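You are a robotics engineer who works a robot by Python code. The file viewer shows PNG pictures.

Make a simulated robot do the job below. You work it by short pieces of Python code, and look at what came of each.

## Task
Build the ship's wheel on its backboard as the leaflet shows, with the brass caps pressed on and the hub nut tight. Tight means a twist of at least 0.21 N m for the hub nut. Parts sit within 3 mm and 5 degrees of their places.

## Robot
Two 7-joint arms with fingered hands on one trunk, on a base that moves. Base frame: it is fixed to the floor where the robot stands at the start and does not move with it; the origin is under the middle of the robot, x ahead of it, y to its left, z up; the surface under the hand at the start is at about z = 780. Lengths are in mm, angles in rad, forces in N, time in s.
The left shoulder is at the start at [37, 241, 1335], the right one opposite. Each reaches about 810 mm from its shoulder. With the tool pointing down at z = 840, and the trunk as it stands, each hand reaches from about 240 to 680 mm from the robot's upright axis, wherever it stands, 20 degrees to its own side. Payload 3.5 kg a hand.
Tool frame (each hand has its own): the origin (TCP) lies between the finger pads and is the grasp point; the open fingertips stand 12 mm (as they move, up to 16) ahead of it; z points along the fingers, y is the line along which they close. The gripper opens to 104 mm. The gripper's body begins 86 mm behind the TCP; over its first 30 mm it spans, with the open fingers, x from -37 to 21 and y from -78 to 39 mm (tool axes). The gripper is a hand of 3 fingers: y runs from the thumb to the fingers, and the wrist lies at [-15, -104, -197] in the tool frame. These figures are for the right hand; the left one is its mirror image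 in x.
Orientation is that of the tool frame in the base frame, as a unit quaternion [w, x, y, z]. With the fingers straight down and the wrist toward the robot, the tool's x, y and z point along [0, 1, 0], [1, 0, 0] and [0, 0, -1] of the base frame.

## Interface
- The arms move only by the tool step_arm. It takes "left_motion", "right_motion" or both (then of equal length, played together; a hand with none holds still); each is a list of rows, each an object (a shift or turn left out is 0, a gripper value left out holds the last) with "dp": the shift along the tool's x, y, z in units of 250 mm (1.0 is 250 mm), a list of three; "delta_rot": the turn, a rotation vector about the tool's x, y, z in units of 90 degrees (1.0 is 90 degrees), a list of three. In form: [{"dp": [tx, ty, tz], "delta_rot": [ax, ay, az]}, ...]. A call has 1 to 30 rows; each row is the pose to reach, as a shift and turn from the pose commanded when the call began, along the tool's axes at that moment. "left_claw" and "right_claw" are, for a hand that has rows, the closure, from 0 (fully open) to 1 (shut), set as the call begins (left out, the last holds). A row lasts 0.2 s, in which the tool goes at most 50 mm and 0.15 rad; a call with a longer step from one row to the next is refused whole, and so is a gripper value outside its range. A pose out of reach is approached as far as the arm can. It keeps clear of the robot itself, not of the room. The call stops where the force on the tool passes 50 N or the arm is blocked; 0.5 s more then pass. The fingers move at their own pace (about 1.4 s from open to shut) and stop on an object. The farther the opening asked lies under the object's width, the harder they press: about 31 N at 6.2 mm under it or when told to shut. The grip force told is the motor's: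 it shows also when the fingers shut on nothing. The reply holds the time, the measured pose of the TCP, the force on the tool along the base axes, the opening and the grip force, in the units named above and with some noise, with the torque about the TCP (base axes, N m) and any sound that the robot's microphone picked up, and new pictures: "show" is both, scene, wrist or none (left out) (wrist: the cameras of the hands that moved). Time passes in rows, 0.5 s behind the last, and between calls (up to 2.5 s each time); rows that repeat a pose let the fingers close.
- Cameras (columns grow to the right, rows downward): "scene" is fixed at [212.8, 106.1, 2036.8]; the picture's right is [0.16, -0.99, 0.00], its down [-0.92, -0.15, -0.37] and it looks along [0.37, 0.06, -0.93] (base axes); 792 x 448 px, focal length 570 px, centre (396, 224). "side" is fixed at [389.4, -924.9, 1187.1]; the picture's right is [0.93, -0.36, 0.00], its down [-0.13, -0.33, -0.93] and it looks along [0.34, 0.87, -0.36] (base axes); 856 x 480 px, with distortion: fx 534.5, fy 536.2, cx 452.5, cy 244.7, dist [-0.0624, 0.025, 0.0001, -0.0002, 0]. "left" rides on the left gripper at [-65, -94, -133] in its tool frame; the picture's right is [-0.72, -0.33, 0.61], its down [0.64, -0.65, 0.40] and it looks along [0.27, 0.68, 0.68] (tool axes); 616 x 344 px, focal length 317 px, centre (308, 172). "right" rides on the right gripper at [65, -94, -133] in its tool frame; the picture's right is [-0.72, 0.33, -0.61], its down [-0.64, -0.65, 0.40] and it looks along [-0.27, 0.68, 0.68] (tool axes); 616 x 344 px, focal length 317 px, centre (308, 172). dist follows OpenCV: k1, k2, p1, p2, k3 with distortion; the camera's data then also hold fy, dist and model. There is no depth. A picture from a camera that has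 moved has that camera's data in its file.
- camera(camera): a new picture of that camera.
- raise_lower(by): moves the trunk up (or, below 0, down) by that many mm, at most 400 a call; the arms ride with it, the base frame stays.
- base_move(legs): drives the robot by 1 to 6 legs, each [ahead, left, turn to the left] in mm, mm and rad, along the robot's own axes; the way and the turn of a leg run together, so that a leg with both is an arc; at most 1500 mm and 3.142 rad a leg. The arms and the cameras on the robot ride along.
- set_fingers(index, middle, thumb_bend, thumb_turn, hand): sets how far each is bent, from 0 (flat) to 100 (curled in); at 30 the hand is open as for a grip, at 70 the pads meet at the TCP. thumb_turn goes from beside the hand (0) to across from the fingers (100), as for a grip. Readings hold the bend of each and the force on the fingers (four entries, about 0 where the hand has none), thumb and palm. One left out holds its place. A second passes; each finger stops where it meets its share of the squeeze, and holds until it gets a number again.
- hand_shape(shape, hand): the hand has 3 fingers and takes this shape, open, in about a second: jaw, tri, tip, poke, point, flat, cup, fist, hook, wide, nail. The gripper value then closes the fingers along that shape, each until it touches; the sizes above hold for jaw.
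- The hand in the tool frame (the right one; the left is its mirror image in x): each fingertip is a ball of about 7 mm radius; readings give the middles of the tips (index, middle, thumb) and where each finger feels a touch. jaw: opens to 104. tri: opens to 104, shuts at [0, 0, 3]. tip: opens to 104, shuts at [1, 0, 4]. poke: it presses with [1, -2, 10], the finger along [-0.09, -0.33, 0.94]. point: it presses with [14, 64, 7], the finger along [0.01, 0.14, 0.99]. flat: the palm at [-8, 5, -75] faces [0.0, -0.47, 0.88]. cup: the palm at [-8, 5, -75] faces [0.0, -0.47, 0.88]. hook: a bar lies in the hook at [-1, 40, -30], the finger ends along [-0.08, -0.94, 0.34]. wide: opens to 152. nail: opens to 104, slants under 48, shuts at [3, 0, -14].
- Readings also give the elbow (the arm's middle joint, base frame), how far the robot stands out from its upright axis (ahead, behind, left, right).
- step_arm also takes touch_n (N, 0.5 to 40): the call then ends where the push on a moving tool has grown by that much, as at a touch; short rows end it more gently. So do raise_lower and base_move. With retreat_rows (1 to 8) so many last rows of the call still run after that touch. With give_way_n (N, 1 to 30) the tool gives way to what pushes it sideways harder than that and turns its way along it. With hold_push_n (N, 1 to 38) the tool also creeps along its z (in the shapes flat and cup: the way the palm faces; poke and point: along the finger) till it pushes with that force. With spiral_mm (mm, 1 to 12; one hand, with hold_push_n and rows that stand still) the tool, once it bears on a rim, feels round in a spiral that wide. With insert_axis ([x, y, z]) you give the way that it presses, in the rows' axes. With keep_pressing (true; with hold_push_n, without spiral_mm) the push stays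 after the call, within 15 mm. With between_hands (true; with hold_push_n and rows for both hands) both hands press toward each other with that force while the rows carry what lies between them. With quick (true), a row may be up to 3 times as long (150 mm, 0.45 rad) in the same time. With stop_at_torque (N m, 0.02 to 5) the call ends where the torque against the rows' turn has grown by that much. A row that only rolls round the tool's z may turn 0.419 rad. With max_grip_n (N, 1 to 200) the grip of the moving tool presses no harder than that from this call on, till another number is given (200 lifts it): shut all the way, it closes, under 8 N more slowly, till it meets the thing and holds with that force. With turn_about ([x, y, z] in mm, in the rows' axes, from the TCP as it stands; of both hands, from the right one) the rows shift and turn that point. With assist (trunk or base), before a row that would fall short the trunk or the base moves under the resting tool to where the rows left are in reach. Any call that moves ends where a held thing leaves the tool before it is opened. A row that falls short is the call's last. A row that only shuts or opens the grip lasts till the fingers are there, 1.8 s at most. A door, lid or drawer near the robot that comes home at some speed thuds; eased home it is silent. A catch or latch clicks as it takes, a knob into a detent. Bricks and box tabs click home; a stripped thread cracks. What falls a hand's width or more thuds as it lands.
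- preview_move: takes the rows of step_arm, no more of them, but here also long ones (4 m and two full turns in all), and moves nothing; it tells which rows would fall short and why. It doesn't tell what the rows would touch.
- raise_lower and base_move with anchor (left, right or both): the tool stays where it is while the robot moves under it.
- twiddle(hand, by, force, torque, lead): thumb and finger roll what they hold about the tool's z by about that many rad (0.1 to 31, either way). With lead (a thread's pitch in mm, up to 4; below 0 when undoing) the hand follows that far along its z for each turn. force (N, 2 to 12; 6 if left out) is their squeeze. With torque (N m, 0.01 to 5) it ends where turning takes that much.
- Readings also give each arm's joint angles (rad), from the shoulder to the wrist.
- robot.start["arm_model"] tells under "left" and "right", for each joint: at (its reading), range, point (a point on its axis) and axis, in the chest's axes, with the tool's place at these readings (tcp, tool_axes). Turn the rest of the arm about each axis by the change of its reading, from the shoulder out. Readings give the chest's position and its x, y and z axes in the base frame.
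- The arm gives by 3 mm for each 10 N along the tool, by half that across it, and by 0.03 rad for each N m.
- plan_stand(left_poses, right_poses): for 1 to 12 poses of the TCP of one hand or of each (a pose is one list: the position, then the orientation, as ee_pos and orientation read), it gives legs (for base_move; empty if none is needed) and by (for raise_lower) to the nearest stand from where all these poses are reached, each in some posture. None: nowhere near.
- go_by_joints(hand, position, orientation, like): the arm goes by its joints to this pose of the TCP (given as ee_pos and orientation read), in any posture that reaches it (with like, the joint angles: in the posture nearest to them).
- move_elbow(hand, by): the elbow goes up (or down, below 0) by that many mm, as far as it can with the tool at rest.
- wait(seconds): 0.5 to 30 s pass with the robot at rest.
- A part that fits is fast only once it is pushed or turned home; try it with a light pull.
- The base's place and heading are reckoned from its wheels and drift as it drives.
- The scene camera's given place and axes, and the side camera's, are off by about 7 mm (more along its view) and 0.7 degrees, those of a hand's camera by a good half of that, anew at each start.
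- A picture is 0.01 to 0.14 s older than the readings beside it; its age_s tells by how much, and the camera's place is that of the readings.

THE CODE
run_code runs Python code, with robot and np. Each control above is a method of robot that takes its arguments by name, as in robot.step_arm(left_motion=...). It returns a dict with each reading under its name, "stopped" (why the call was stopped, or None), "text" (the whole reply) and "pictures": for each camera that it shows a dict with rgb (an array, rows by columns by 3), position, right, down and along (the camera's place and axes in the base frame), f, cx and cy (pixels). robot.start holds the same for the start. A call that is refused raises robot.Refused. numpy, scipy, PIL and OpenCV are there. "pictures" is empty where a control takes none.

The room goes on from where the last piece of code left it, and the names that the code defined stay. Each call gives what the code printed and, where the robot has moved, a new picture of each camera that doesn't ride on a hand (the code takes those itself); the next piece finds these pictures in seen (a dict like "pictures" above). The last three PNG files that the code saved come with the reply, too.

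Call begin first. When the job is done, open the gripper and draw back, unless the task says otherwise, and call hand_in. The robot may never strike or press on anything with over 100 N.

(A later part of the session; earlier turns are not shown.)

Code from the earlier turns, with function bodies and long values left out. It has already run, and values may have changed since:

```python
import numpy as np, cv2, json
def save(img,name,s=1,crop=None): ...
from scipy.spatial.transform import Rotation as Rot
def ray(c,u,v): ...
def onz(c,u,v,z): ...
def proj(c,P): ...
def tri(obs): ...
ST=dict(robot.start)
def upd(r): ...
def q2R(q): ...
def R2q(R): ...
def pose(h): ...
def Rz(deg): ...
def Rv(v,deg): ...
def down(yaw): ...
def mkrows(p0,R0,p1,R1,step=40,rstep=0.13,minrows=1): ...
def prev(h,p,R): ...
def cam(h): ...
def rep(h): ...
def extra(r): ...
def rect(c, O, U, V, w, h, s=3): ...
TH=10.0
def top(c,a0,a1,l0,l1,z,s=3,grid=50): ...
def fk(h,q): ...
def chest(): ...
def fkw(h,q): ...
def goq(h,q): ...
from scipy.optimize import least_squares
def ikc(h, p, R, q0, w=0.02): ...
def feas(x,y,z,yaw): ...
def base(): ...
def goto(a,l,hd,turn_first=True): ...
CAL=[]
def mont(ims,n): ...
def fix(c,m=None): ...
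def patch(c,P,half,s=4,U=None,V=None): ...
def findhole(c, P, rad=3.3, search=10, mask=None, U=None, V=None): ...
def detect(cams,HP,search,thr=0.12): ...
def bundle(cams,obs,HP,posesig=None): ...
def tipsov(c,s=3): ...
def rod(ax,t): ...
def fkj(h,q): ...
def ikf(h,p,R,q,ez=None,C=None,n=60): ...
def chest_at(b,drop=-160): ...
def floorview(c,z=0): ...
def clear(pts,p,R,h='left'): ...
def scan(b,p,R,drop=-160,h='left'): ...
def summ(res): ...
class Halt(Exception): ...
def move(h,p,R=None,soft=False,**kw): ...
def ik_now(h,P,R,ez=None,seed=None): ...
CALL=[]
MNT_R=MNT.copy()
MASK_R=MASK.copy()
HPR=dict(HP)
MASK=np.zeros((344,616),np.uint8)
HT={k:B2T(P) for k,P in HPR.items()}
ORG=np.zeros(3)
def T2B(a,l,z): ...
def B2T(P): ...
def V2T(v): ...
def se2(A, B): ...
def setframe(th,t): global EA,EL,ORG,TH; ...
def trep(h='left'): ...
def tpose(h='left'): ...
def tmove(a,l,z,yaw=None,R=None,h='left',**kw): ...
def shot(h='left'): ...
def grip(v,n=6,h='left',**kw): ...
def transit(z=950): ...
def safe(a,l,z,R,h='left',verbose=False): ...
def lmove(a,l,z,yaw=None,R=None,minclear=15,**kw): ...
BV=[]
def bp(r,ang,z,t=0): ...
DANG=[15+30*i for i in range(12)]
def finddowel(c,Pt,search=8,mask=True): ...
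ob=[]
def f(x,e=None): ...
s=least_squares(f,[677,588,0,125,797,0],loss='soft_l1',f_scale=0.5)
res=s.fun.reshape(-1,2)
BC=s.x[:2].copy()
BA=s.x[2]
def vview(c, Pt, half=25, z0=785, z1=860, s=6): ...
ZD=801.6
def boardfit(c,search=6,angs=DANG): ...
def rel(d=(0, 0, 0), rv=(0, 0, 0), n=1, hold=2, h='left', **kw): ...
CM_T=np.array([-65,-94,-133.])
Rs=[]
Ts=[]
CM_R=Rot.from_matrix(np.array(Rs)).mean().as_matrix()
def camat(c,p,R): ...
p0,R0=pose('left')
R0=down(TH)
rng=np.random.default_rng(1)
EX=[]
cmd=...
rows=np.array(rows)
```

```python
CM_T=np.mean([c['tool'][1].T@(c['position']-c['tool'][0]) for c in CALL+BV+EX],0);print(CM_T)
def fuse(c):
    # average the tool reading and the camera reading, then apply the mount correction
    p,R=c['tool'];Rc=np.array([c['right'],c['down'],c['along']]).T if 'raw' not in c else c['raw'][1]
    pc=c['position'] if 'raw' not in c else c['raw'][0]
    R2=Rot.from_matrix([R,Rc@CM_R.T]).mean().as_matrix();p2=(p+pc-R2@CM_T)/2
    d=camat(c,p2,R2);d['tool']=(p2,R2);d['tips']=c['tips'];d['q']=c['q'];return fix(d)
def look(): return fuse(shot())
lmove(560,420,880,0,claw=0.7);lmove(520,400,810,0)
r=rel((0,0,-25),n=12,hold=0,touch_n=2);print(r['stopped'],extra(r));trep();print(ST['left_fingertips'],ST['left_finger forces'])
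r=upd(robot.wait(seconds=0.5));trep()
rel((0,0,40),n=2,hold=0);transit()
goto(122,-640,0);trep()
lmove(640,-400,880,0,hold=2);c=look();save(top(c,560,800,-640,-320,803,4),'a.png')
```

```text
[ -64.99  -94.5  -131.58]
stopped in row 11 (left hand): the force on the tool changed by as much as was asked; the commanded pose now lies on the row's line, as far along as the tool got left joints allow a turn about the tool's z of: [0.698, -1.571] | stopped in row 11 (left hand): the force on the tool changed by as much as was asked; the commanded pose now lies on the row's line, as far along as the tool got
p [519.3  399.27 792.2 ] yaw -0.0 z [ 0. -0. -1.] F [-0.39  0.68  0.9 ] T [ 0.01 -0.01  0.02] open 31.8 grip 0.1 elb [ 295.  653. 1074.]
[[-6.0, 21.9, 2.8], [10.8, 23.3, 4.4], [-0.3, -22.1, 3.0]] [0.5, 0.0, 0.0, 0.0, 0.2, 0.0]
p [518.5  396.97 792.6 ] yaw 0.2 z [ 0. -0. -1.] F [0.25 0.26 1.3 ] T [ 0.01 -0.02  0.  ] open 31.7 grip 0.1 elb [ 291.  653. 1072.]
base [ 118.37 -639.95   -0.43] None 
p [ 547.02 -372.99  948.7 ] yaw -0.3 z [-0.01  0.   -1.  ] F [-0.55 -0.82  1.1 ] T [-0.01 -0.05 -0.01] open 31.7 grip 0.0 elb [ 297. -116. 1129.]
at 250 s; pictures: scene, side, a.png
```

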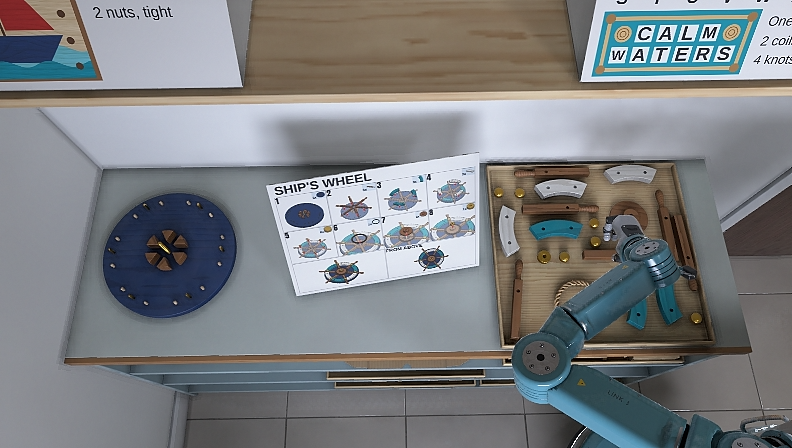

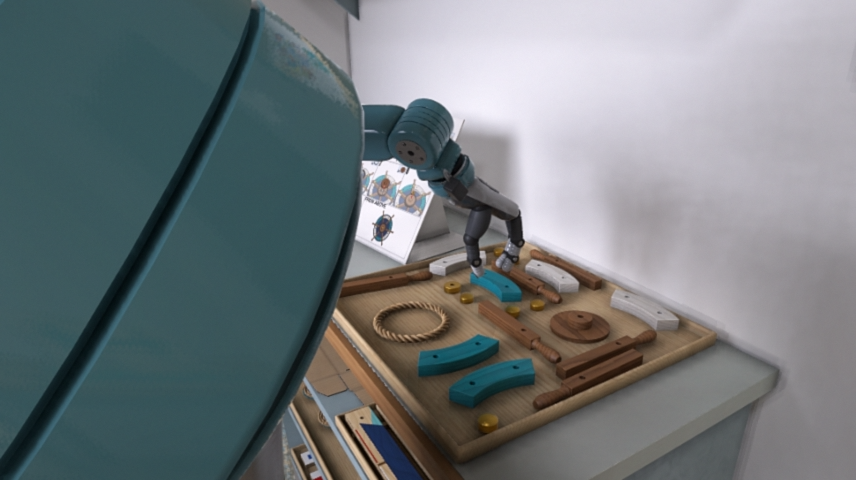

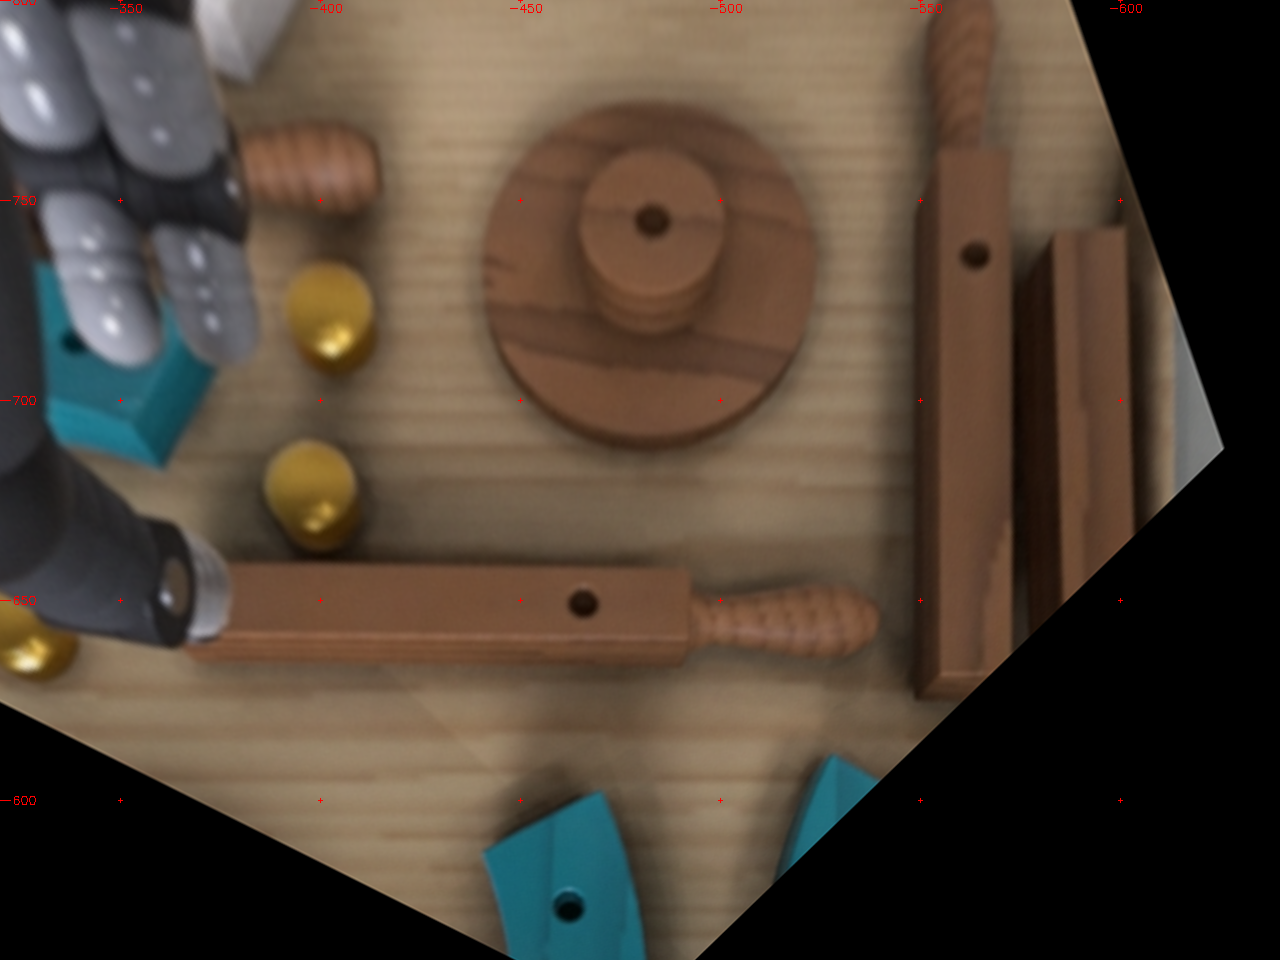

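```python
from scipy.ndimage import map_coordinates
def handmask(c):
    p,R=c['tool'];m=np.zeros((344,616),np.uint8);I,M,Tb=[np.array(t) for t in c['tips']]
    cv2.fillPoly(m,[np.array([(0,150),(200,100),(232,112),(240,175),(275,215),(295,260),(270,322),(170,275),(140,344),(0,344)])],1)
    def cap(P,Q,r0,r1):
        for s in np.linspace(0,1,12):
            X=p+R@(P+(Q-P)*s);uv=proj(c,X)[0];d=(X-c['position'])@c['along']
            cv2.circle(m,(int(round(uv[0])),int(round(uv[1]))),int((r0+(r1-r0)*s)*317/d+1.5),1,-1)
    for F in(I,M):
        if F[2]>-30:
            k1=F+[0,9,-15];k2=np.array([F[0]*0.5+(-6 if F is I else 6),F[1]*0.55+28,-38])
            cap(F,k1,8,9);cap(k1,k2,9,10);cap(k2,np.array([k2[0],32,-75]),10,11)
    k1=Tb+[0,-9,-18];cap(Tb,k1,8.5,10);cap(k1,np.array([0,Tb[1]*0.4-32,-55]),10,14)
    return m
def poly_model(pts,closed=True,step=2.5,skip=()):
    pts=np.array(pts,float);P=[];N=[]
    for i in range(len(pts) if closed else len(pts)-1):
        if i in skip: continue
        a,b=pts[i],pts[(i+1)%len(pts)];L=np.linalg.norm(b-a);t=(b-a)/L
        n=max(1,int(L/step))
        for s in(np.arange(n)+.5)/n:
            if L>10 and(s*L<2 or(1-s)*L<2): continue
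            P.append(a+(b-a)*s);N.append([t[1],-t[0]])
    return np.array(P),np.array(N)
def circ_model(r,n=40):
    t=np.arange(n)*2*np.pi/n;N=np.c_[np.cos(t),np.sin(t)];return N*r,N
SPOKE=dict(parts=[(poly_model([(-104.5,-9),(26,-9),(26,9),(-104.5,9)],skip=(1,)),0,-20)],holes=[(0,0,0)])
RI,RO=108,142;R0A=125*np.cos(np.radians(15))
def arcpts():
    ao=np.radians(30)-np.arcsin(9.7/RO);ai=np.radians(30)-np.arcsin(9.7/RI)
    o=[(RO*np.cos(t)-R0A,RO*np.sin(t)) for t in np.linspace(-ao,ao,45)];i=[(RI*np.cos(t)-R0A,RI*np.sin(t)) for t in np.linspace(ai,-ai,35)]
    return o+i
ARC=dict(parts=[(poly_model(arcpts()),0,-20)],holes=[(0,32.35,0),(0,-32.35,0)])
def xf(x):
    # x: a,l,z,yaw,rx,ry (deg, about the part's axes) -> origin, rotation in the table frame
    return np.array(x[:3]),Rz(x[3])@Rot.from_rotvec(np.radians([x[4],x[5],0])).as_matrix()
def tproj(c,P):
    P=np.atleast_2d(P);return proj(c,ORG+P@Rz(TH).T)
def edgepts(c,model,x,mask,crease=False):
    o,R=xf(x);cp=R.T@(B2T(c['position'])-o);out=[]
    for (P,N),zt,zb in model['parts']:
        face=((cp[:2]-P)*N).sum(1)
        for sel,z in((face<0,zt),(face>6,zb))+(((face>6,zt),) if crease else()):
            if z is None: continue
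            for p,n in zip(P[sel],N[sel]): out.append([p[0],p[1],z,-n[1],n[0],0])
    E=np.array(out);uv=tproj(c,o+E[:,:3]@R.T);ok=(uv[:,0]>5)&(uv[:,0]<610)&(uv[:,1]>5)&(uv[:,1]<338)&((o+E[:,:3]@R.T-B2T(c['position']))@V2T(c['along'])>20)
    E=E[ok];uv=uv[ok]
    if mask is not None: E=E[mask[uv[:,1].round().astype(int),uv[:,0].round().astype(int)]==0]
    return E
def fitpart(cams,model,x0,sig=(5,5,0.01,3,0.01,0.01),search=(5,3,2),hsearch=5,crease=False,usemask=True,hw=0.25):
    if isinstance(cams,dict): cams=[cams]
    x=np.array(list(x0)+[0]*(6-len(x0)),float);x0=x.copy();sig=np.array(sig,float)
    masks=[(c['mask'] if 'mask' in c else handmask(c)) if usemask else None for c in cams]
    ims=[np.sqrt(c['rgb'].astype(np.float32)) for c in cams]
    for it,sr in enumerate(search):
        o,R=xf(x);data=[];hs=[]
        for c,m,im in zip(cams,masks,ims):
            for h in model['holes']:
                Rb=Rz(TH)@R;md=None if m is None else cv2.dilate(m,np.ones((9,9)))
                d=findhole(c,T2B(*(o+R@h)),model.get('hr',3.7),hsearch if it==0 else 3,md,U=Rb[:,0],V=-Rb[:,1])
                if d and d['score']>0.08: hs.append((c,np.array(h,float),d['uv']))
        if it==0 and hs:
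            s=least_squares(lambda y:np.r_[np.concatenate([(tproj(c,xf(y)[0]+xf(y)[1]@h)[0]-uv)/0.5 for c,h,uv in hs]),(y-x0)/sig],x,x_scale=sig);x=s.x;o,R=xf(x)
        for c,m,im in zip(cams,masks,ims):
            if not model['parts']: continue
            E=edgepts(c,model,x,m,crease)
            if len(E)==0: continue
            uv=tproj(c,o+E[:,:3]@R.T);t=tproj(c,o+(E[:,:3]+0.3*E[:,3:])@R.T)-uv;t/=np.linalg.norm(t,axis=1)[:,None];n=np.c_[t[:,1],-t[:,0]]
            ss=np.arange(-sr-1,sr+1.01,0.25)
            prof=0
            for dt in(-1.2,0,1.2):
                Q=uv[:,None]+n[:,None]*ss[None,:,None]+t[:,None]*dt
                prof=prof+np.stack([map_coordinates(im[...,k],[Q[...,1],Q[...,0]],order=1,mode='nearest') for k in range(3)],-1)/3
            g=prof[:,8:]-prof[:,:-8];sc=ss[4:-4]
            gm=g.mean(2,keepdims=True);G=np.sqrt((gm[...,0]**2)*1.0+4*((g-gm)**2).sum(2))
            j=(G*np.exp(-0.5*(sc/(1.5*sr))**2)).argmax(1);gj=G[np.arange(len(j)),j]
            ok=(gj>0.35)&(j>0)&(j<len(sc)-1)
            off=np.array([ (lambda a,b:(np.maximum(G[i,a:b]-0.6*gj[i],0)*sc[a:b]).sum()/max(1e-6,np.maximum(G[i,a:b]-0.6*gj[i],0).sum()))(max(0,j[i]-6),j[i]+7) for i in range(len(j))])
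            data.append((c,E[ok,:3],(uv+n*off[:,None])[ok],n[ok],np.clip(gj[ok]/1.5,0.2,1)))
        def f(y):
            o,R=xf(y);r=[((tproj(c,o+P@R.T)-q)*n).sum(1)*w/0.8 for c,P,q,n,w in data]
            r+=[(tproj(c,o+R@h)[0]-uv)/hw for c,h,uv in hs]
            return np.concatenate(r+[(y-x0)/sig])
        s=least_squares(f,x,loss='soft_l1',x_scale=sig);x=s.x
    ne=sum(len(d[1]) for d in data)
    return x,dict(ne=ne,nh=len(hs),rms=float(np.sqrt(np.mean(s.fun[:ne]**2))*0.8) if ne else 0,hres=np.round(s.fun[ne:-6]*hw,2),data=data,hs=hs)
def overlay(c,items,s=3,center=None,size=(330,260),info=None,showmask=False):
    im=cv2.resize(c['rgb'],None,fx=s,fy=s,interpolation=cv2.INTER_CUBIC)
    def pt(uv,col,r=1):
        for u in uv:
            if np.abs(u).max()<3000: cv2.circle(im,(int(round(((u[0]+.5)*s-.5)*8)),int(round(((u[1]+.5)*s-.5)*8))),r*8,col,-1,cv2.LINE_AA,3)
    for model,x in items:
        x=list(x)+[0]*(6-len(x));o,R=xf(x)
        if model['parts']:
            E=edgepts(c,model,x,None,True)
            if len(E): pt(tproj(c,o+E[:,:3]@R.T),(255,0,0))
        for h in model['holes']:
            P,_=circ_model(model.get('hr',3.7),14);pt(tproj(c,o+(np.c_[P,np.zeros(len(P))]+h)@R.T),(0,255,0))
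    if showmask:
        m=cv2.resize(handmask(c),None,fx=s,fy=s,interpolation=cv2.INTER_NEAREST);im[cv2.morphologyEx(m,cv2.MORPH_GRADIENT,np.ones((2,2)))>0]=(255,255,0)
    if center is not None:
        u0=int(np.clip(center[0]-size[0]/2,0,616-size[0]));v0=int(np.clip(center[1]-size[1]/2,0,344-size[1]))
        im=im[v0*s:(v0+size[1])*s,u0*s:(u0+size[0])*s]
    return im
GONE=set()
def trayloc(c,search=9,upd_rot=True):
    m=cv2.dilate(handmask(c),np.ones((11,11)));A=[];B=[];ks=[]
    for k,P in HT.items():
        if k in GONE or k[:2] in GONE: continue
        uv=tproj(c,P)[0]
        if not(0<uv[0]<616 and 0<uv[1]<344) or m[int(uv[1]),int(uv[0])]: continue
        d=findhole(c,T2B(*P),3.7,search,m)
        if d and d['score']>0.1: A.append(P);B.append(d['P']);ks.append(k)
    A=np.array(A);B=np.array(B)
    D=np.array([B2T(b)-a for a,b in zip(A,B)])[:,:2];med=np.median(D,0);ok=np.linalg.norm(D-med,axis=1)<3.5
    A=A[ok];B=B[ok]
    if len(A)>=3 and upd_rot: th,t,res=se2(A,B)
    else: th=TH;t=(B-A@Rz(th).T).mean(0)[:2];res=B[:,:2]-(A@Rz(th).T)[:,:2]-t
    print('trayloc',[k for k,o in zip(ks,ok) if o],'shift',med,'dth %.2f'%(th-TH),'res %.2f'%np.abs(res).max());setframe(th,t)
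trayloc(c)
PX={}
x,info=fitpart(c,SPOKE,[652,-468,803,-90.5]);print(x,info['ne'],info['nh'],info['rms'],info['hres']);PX['S3']=x
x5,info=fitpart(c,SPOKE,[738,-565,803,0]);print(x5,info['ne'],info['nh'],info['rms'],info['hres'])
xa,info=fitpart(c,ARC,[544,-463,803,-88]);print(xa,info['ne'],info['nh'],info['rms'],info['hres'])
save(overlay(c,[(SPOKE,x),(SPOKE,x5),(ARC,xa)],3,(400,172),(430,344),showmask=True),'a.png')
```

```text
trayloc ['S3', 'hub', 'T2a', 'W2a', 'W2b', 'S5'] shift [-2.35  2.29] dth -0.03 res 0.42
[ 651.85 -468.22  803.    -91.27    0.     -0.  ] 94 1 0.7458595112724544 [-0.24 -0.71]
[ 739.18 -566.57  803.     -0.1    -0.     -0.  ] 101 1 0.5845899310462829 [ 0.03 -0.93]
[ 543.23 -463.11  803.    -92.4     0.      0.  ] 38 1 0.2804156091075149 [-0.04 -0.28]
at 250 s; pictures: a.png
```

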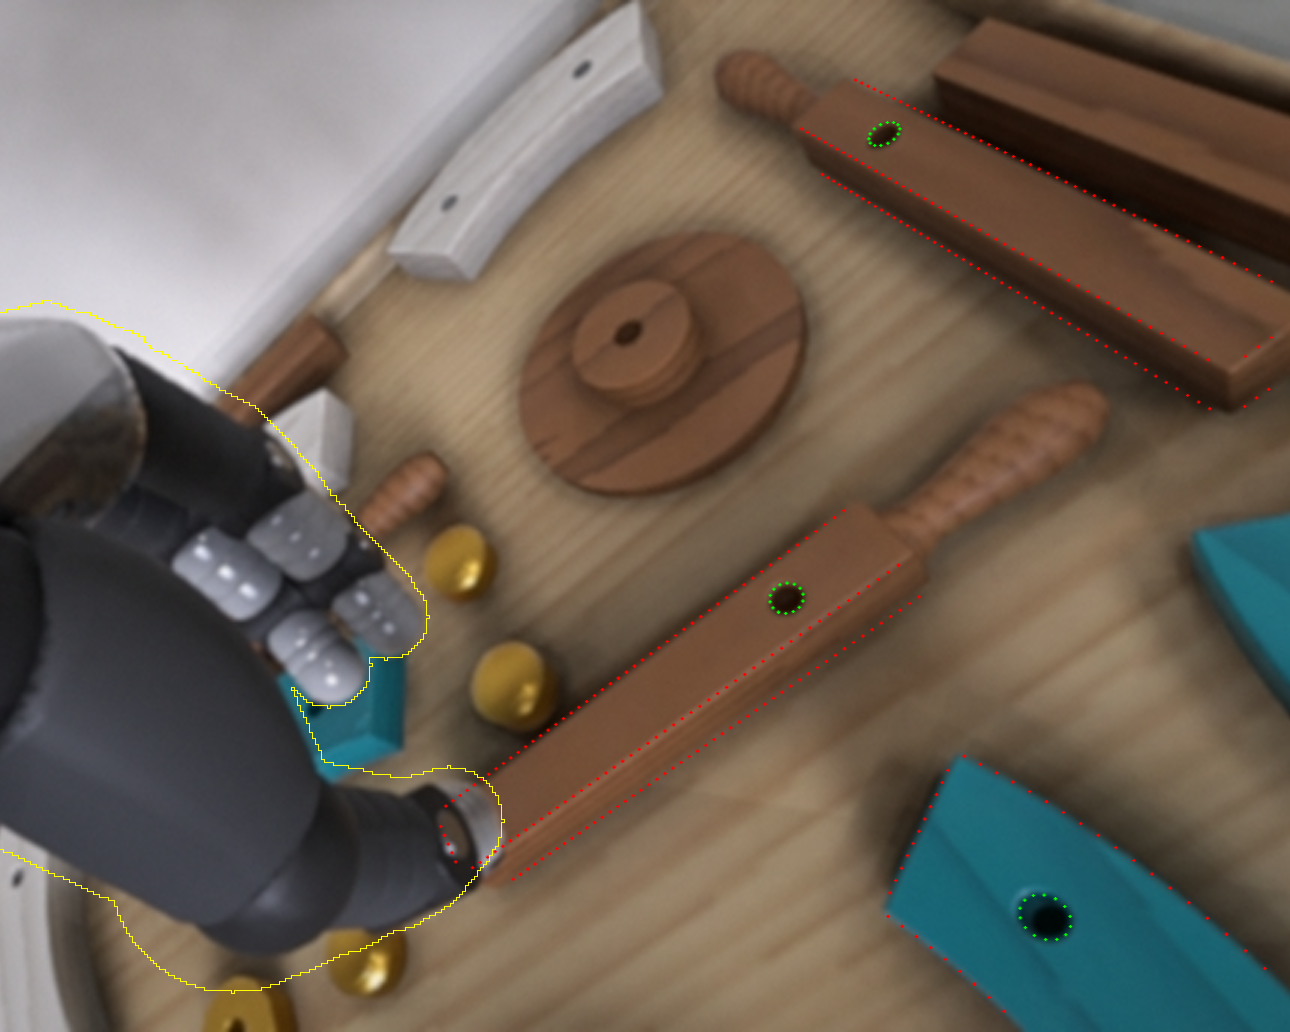

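```python
FR=(TH,ORG.copy());setframe(10,[0,0])
RC=[]
for c in CAL:
    d=fix(c,MNT_R);d['mask']=cv2.dilate(MASK_R,np.ones((3,3)));RC.append(d)
def spk(w,h): return dict(parts=[(poly_model([(-104.5,-w/2),(26,-w/2),(26,w/2),(-104.5,w/2)],skip=(1,)),0,-h)],holes=[(0,0,0)])
for w,h in[(18,20),(18,18),(17,18),(18,17),(18,16),(17,17)]:
    x,i1=fitpart([RC[k] for k in(0,5,7)],spk(w,h),[652,-468,803.4,-91],search=(3,2));x2,i2=fitpart([RC[k] for k in(1,2,3,4)],spk(w,h),[768.6,-340,804.2,-90],search=(3,2))
    print(w,h,round(i1['rms'],2),round(i2['rms'],2),x[:4],x2[:4])
SPOKE=spk(17.8,18);ARC['parts']=[(ARC['parts'][0][0],0,-18)]
for k,yaw in dict(S1=90,S2=-90,S3=-91,S4=-5,S5=0,S6=181).items():
    x,i=fitpart(RC,SPOKE,list(HPRt:=B2T(HPR[k]))+[yaw],search=(4,2));PX[k]=x;print(k,x[:4],i['ne'],round(i['rms'],2))
for k,yaw in dict(T1=0,T2=-88,T3=91,W1=0,W2=0,W3=90).items():
    a,b=HT[k+'a'],HT[k+'b'];x,i=fitpart(RC,ARC,list((a+b)/2+[0,0,1])+[yaw],search=(4,2));PX[k]=x;print(k,x[:4],i['ne'],round(i['rms'],2))
im1=overlay(RC[1],[(ARC,PX['T1']),(ARC,PX['W1']),(SPOKE,PX['S2']),(SPOKE,PX['S1'])],3,(180,150),(340,260))
save(im1,'a.png')
setframe(*FR)
```

```text
18 20 0.89 0.74 [ 653.45 -468.19  803.4   -90.83] [ 769.42 -340.43  804.2   -89.75]
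18 18 0.52 0.49 [ 653.14 -468.2   803.4   -90.71] [ 769.02 -340.37  804.2   -89.74]
17 18 0.26 0.51 [ 653.19 -468.2   803.4   -90.69] [ 769.11 -340.37  804.2   -89.94]
18 17 0.36 0.54 [ 652.94 -468.2   803.4   -90.68] [ 768.82 -340.37  804.2   -89.88]
18 16 0.31 0.52 [ 652.75 -468.2   803.4   -90.66] [ 768.56 -340.4   804.2   -89.97]
17 17 0.35 0.56 [ 652.95 -468.2   803.4   -90.7 ] [ 768.83 -340.37  804.2   -90.01]
S1 [ 867.46 -300.27  804.33   90.14] 457 0.93
S2 [ 769.24 -340.26  804.15  -89.7 ] 761 0.62
S3 [ 653.06 -468.18  803.36  -90.34] 571 0.53
S4 [ 569.1  -203.83  802.99   -8.17] 291 0.72
S5 [ 739.05 -565.22  804.5     0.58] 210 0.64
S6 [ 640.86 -596.41  804.56  181.53] 154 0.48
T1 [ 717.34 -309.45  803.94    1.3 ] 842 0.77
T2 [ 544.32 -463.54  803.91  -92.39] 230 0.81
T3 [ 553.02 -536.98  803.33   90.39] 82 0.66
W1 [ 822.35 -332.81  804.06    0.89] 665 0.53
W2 [ 859.51 -505.6   803.93    0.43] 336 0.53
W3 [ 715.54 -195.89  804.01   90.06] 408 0.98
at 250 s; pictures: a.png
```

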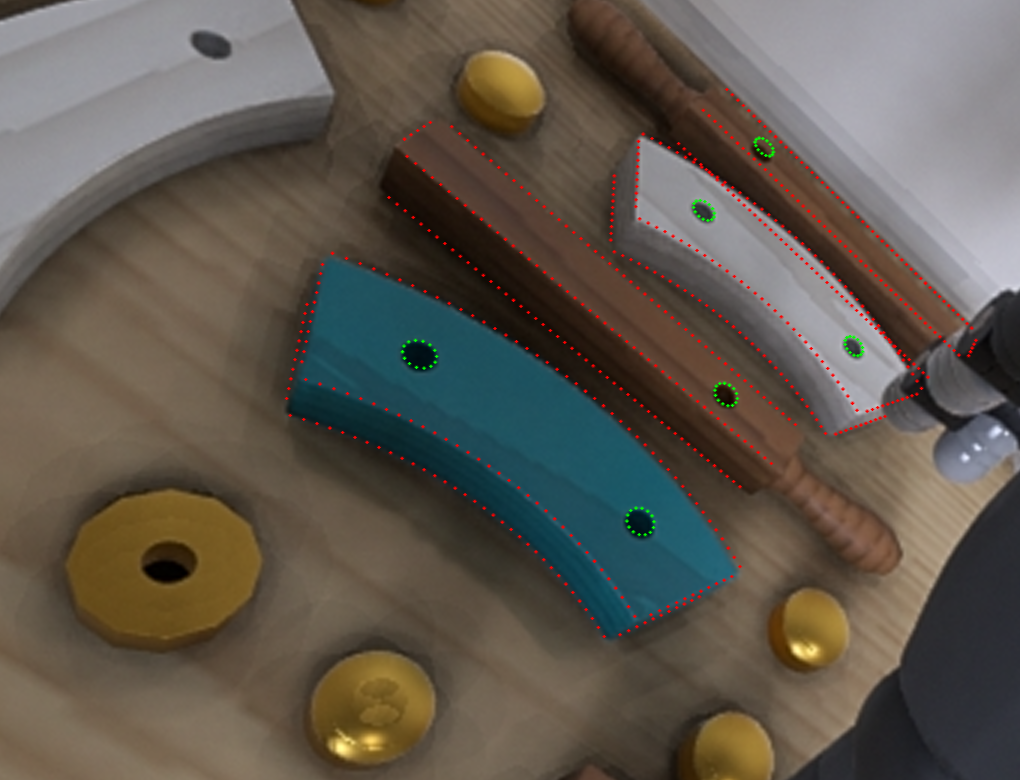

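```python
SPOKE=spk(17.3,17.5)
def yawof(R): return np.degrees(np.arctan2(R[1,1],R[0,1]))
def ttool(c): return B2T(c['tool'][0]),Rz(-TH)@c['tool'][1]
def relto(c,p,R,n=None,hold=1,**kw):
    # relative move from the pose estimated in picture c to pose p,R (table frame)
    p0,R0=ttool(c);d=np.array(p,float)-p0;rv=np.degrees(Rot.from_matrix(R@R0.T).as_rotvec())
    n=n or int(max(1,np.ceil(np.linalg.norm(d)/20),np.ceil(np.linalg.norm(rv)/5)))
    return rel(d,rv,n=n,hold=hold,**kw)
def grasp_pose(x,off,relyaw,z,lean=None):
    o,R=xf(x);p=o+R@np.array([off[0],off[1],0]);p[2]=z
    Rg=down(x[3]+relyaw)
    if lean is not None: Rg=Rg@Rot.from_rotvec(np.radians(lean)).as_matrix()
    return p,Rg
def hover(k,model,off,relyaw,z,claw,lean=None,h=35):
    p,R=grasp_pose(PX[k],off,relyaw,z,lean)
    lmove(p[0],p[1],p[2]+h,R=R,claw=claw,hold=2);c=look()
    x,i=fitpart(c,model,PX[k][:4],sig=(3,3,0.01,1,0.01,0.01),search=(3,2),hsearch=4)
    print('fit',k,x[:4],'d',x[:4]-PX[k][:4],i['ne'],i['nh'],round(i['rms'],2))
    p,R=grasp_pose(x,off,relyaw,z,lean);relto(c,p+[0,0,h],R)
    return c,x,p,R
def descend(dz,touch=3,n=None):
    r=rel((0,0,-dz),n=n or int(np.ceil(dz/4)),hold=0,touch_n=touch)
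    if r['stopped']: print('TOUCH');trep()
    return r
def fing(): print('tips',ST['left_fingertips'],'ff',ST['left_finger forces'],'open',ST['left_opening'],'grip',ST['left_gripper_force'])
c,x,p,R=hover('S3',SPOKE,(-27,0),90,800,0.7)
r=descend(35);trep();c0=look()
if not r['stopped']:
    r=grip(1.0,5);print(r['text']);c1=look()
    save(np.hstack([overlay(c0,[(SPOKE,x)],3,(360,200),(230,230)),overlay(c1,[(SPOKE,x)],3,(360,200),(230,230))]),'a.png')
```

```text
fit S3 [ 651.38 -467.66  803.36  -90.84] d [-1.68  0.53 -0.   -0.5 ] 64 1 0.28
p [ 650.69 -441.63  800.3 ] yaw -0.7 z [ 0. -0. -1.] F [-1.1   0.09 -0.1 ] T [-0.01  0.   -0.04] open 31.7 grip 0.0 elb [ 379. -205. 1036.]
time_s: 256.1
left_ee_pos: [719.5, -323.0, 800.6]
left_orientation: [0.002, 0.648, 0.761, 0.0]
left_wrist_force: [-0.2, 1.3, 0.5]
left_mean force: [-0.04, 0.2, 0.2]
left_torque: [-0.01, 0.0, 0.03]
left_opening: 10.1
left_gripper_force: 31.1
left_shape: jaw
left_bend: [67.0, 66.0, 64.0, 100.0]
left_finger forces: [18.9, 10.4, 0.0, 0.1, 29.2, 0.0]
left_fingertips: [[-6.1, 10.5, 4.9], [10.2, 11.3, 4.4], [0.1, -15.7, 2.8]]
left_touch: [[-6.4, 7.9, 3.8], [10.5, 7.4, 3.8], [0.3, -10.3, 2.6]]
left_joint angles: [1.028, 0.826, -1.265, 1.88, 0.485, -1.171, 1.143]
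left_elbow: [411.7, -136.2, 1036.4]
right_ee_pos: [368.4, -902.8, 462.7]
right_orientation: [-0.032, 0.608, 0.781, -0.138]
right_wrist_force: [0.1, -0.8, -0.4]
right_mean force: [0.01, -0.1, -0.15]
right_torque: [0.0, -0.01, -0.02]
right_opening: 31.0
right_gripper_force: 0.1
right_shape: jaw
right_bend: [58.0, 58.0, 58.0, 100.0]
right_finger forces: [0.0, 0.0, 0.1, 0.0, 0.0, 0.0]
right_fingertips: [[6.1, 21.9, 4.4], [-10.5, 21.6, 4.0], [0.1, -24.8, 2.7]]
right_joint angles: [-0.548, 0.152, -0.002, 1.3, -0.007, -0.204, 0.009]
right_elbow: [183.4, -914.5, 925.6]
left joints allow a turn about the tool's z of: [2.967, -2.443]
trunk travel left (down, up): [-269.0, 486.0]
robot x, y, heading: [231.4, -611.5, 0.164]
stands out: [579.0, 240.0, 514.0, 346.0]
chest position: [286.1, -604.7, 1175.4]
chest axes: [[0.9751, 0.16, -0.1537], [-0.1619, 0.9868, 0.0], [0.1517, 0.0249, 0.9881]]
at 256 s; pictures: scene, side, a.png
```

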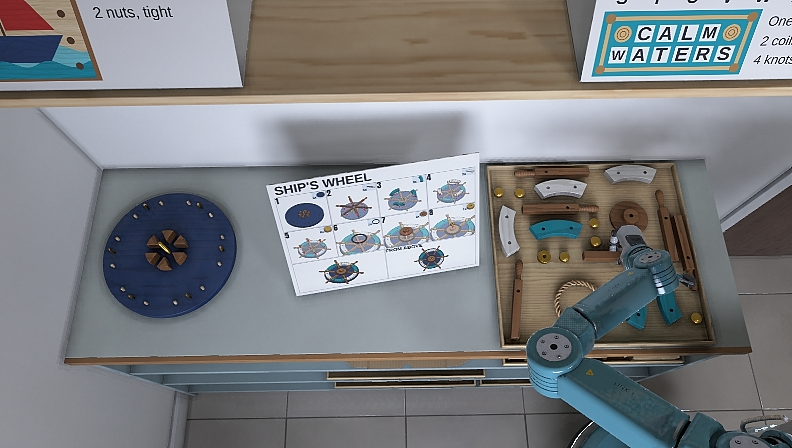

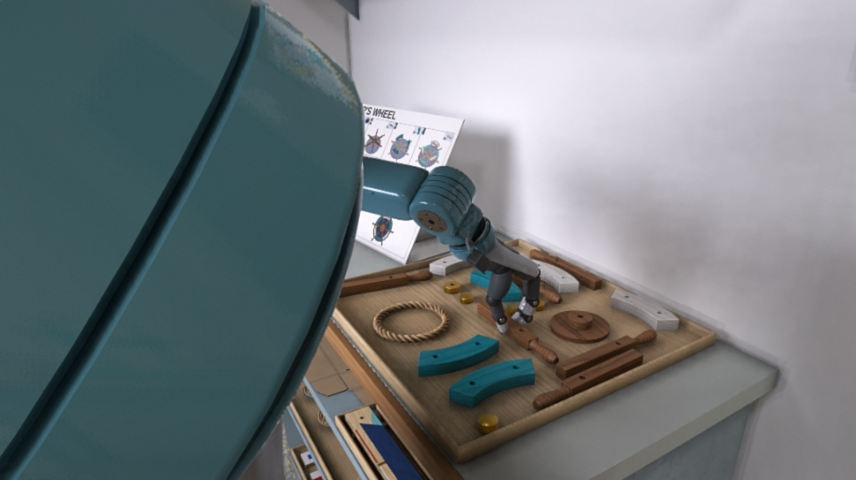

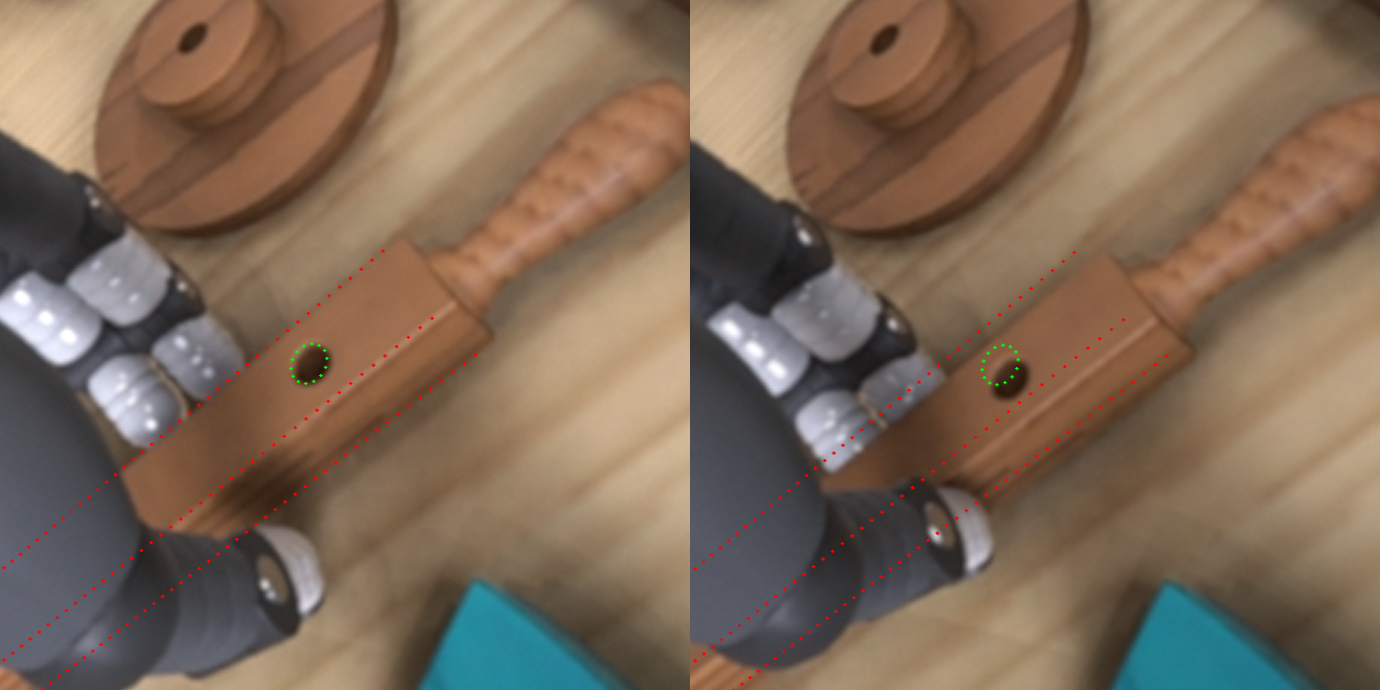

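```python
GONE.add('S3')
rel((0,0,30),n=5,hold=0);rel((0,0,50),n=2,hold=2);trep();fing()
c=look()
def tool2x(c,Hh):
    p,R=ttool(c);o=p+R@Hh[0];Rp=R@Hh[1]
    yaw=np.degrees(np.arctan2(Rp[1,0],Rp[0,0]));rv=np.degrees(Rot.from_matrix(Rz(-yaw)@Rp).as_rotvec())
    return np.r_[o,yaw+rv[2],rv[0],rv[1]]
def x2tool(c,x):
    p,R=ttool(c);o,Rp=xf(x);return R.T@(o-p),R.T@Rp
xg,i=fitpart(c1,SPOKE,x[:4],sig=(3,3,0.5,2,3,1),search=(5,3,2));print(xg,i['ne'],i['rms'],i['hres'])
Hh=x2tool(c1,xg);xh,i=fitpart(c,SPOKE,tool2x(c,Hh),sig=(2,2,0.5,2,3,1),search=(4,3,2));print(xh,i['ne'],i['rms'],i['hres'])
Hh2=x2tool(c,xh);print(Hh[0],Hh2[0])
save(overlay(c,[(SPOKE,xh)],3,(330,200),(400,290),showmask=True),'a.png')
```

```text
p [ 650.38 -441.07  882.1 ] yaw -0.7 z [ 0. -0. -1.] F [0.4  0.54 0.1 ] T [ 0.    0.02 -0.03] open 10.0 grip 31.7 elb [ 385. -194. 1067.]
tips [[-6.1, 10.5, 4.9], [11.4, 11.9, 4.1], [-0.7, -14.8, 2.7]] ff [19.1, 9.7, 0.0, 0.0, 28.8, 0.0] open 10.0 grip 31.7
[ 647.34 -467.85  803.4   -91.71    1.05   -0.33] 38 0.22685122089732285 [-0.08 -0.12]
[ 647.97 -467.84  884.76  -89.98    2.51   -0.13] 37 0.1705419287968163 [-0.02 -0.02]
[-26.38  -2.94  -2.32] [-26.74  -2.38  -2.39]
at 259 s; pictures: scene, side, a.png
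```

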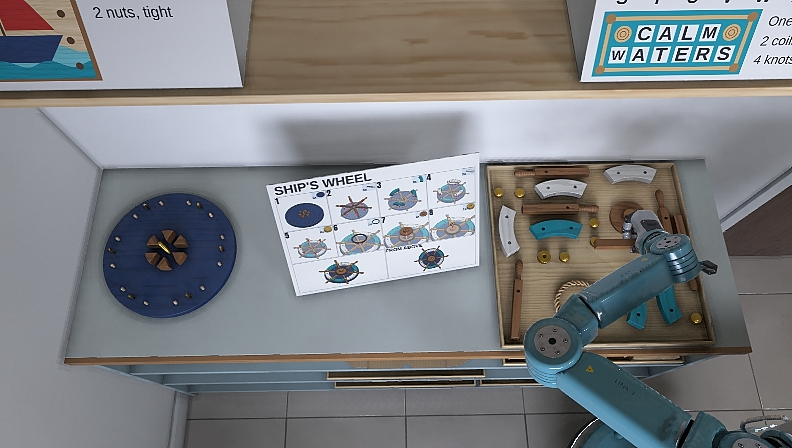

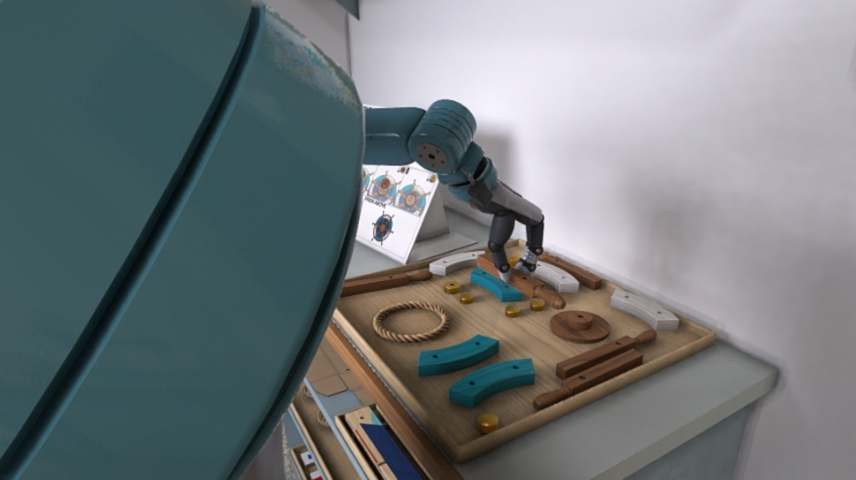

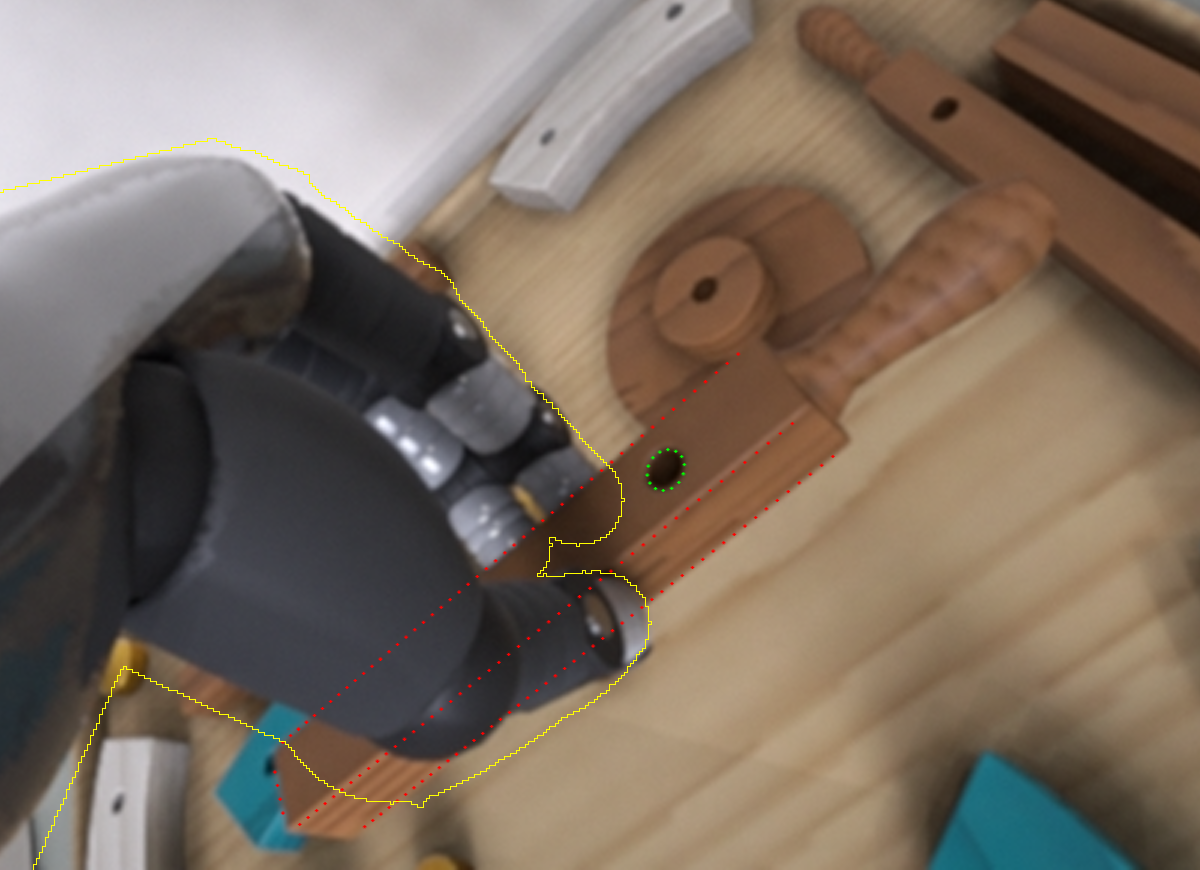

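```python
def spk(w,h,L=104.5): return dict(parts=[(poly_model([(-L,-w/2),(26,-w/2),(26,w/2),(-L,w/2)],skip=(1,),step=1.5),0,-h)],holes=[(0,0,0)])
FR=(TH,ORG.copy());setframe(10,[0,0])
for k,ids in(('S3',(0,5,7,11)),('S2',(0,1,3,4)),('S5',(5,6))):
    out=[]
    for j in ids:
        x_,i=fitpart([RC[j]],spk(17.3,17.5),PX[k][:4],search=(3,2),hw=0.05);o,R=xf(x_)
        if i['nh']==0: continue
        c_,P,q,n,w=i['data'][0];e=np.abs(P[:,0]+104.5)<0.01
        if e.sum()<3: continue
        r0=((tproj(c_,o+P[e]@R.T)-q[e])*n[e]).sum(1);r1=((tproj(c_,o+(P[e]-[1,0,0])@R.T)-q[e])*n[e]).sum(1)
        out.append((j,round(104.5-np.median(r0/(r1-r0)),2),float(P[e][0,2])))
    print(k,out)
setframe(*FR)
SPOKE=spk(17.3,17.5)
transit();c=look();xh,i=fitpart(c,SPOKE,tool2x(c,Hh2),sig=(2,2,0.5,2,3,3),search=(3,2));print(xh,i['ne'],i['rms'],i['hres']);trep()
goto(130,140,0);trep();fing()
lmove(640,600,900,10,hold=2);c=look()
xh,i=fitpart(c,SPOKE,tool2x(c,Hh2),sig=(2,2,0.5,2,3,3),search=(3,2));print(xh,i['ne'],i['rms'],i['hres']);print(yawof(ttool(c)[1]))
print(boardfit(c,10))
save(overlay(c,[(SPOKE,xh)],3,(380,172),(470,344)),'a.png')
```

```text
S3 [(5, np.float64(104.63), 0.0), (7, np.float64(105.0), 0.0)]
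S2 [(0, np.float64(103.95), 0.0), (1, np.float64(104.13), 0.0), (4, np.float64(103.74), -17.5)]
S5 [(5, np.float64(104.1), -17.5), (6, np.float64(104.08), -17.5)]
[ 553.35 -401.37  951.99  -89.35    2.23   -0.06] 71 0.18543463461612086 [-0.02 -0.03]
p [ 556.56 -374.94  949.1 ] yaw -0.2 z [-0.  0. -1.] F [ 0.02  0.1  -0.5 ] T [ 0.01  0.04 -0.02] open 10.0 grip 30.9 elb [ 300. -126. 1123.]
base [139.77 140.39  -0.8 ] None 
p [574.97 410.48 950.  ] yaw -0.4 z [-0.  0. -1.] F [ 0.39 -0.07 -1.1 ] T [ 0.02 -0.01  0.05] open 9.6 grip 30.9 elb [ 324.  664. 1125.]
tips [[-7.8, 11.1, 4.0], [11.4, 11.9, 4.1], [0.0, -15.2, 1.7]] ff [19.4, 11.6, 0.0, 0.0, 30.9, 0.0] open 9.6 grip 30.9
[640.83 571.51 902.29 -80.5   -0.62  -1.05] 65 0.4541853019367027 [-0.2  -0.24]
9.994335233123135
(6, array([ 0.79, -0.64]), array([0.21, 0.58]))
at 266 s; pictures: scene, side, a.png
```

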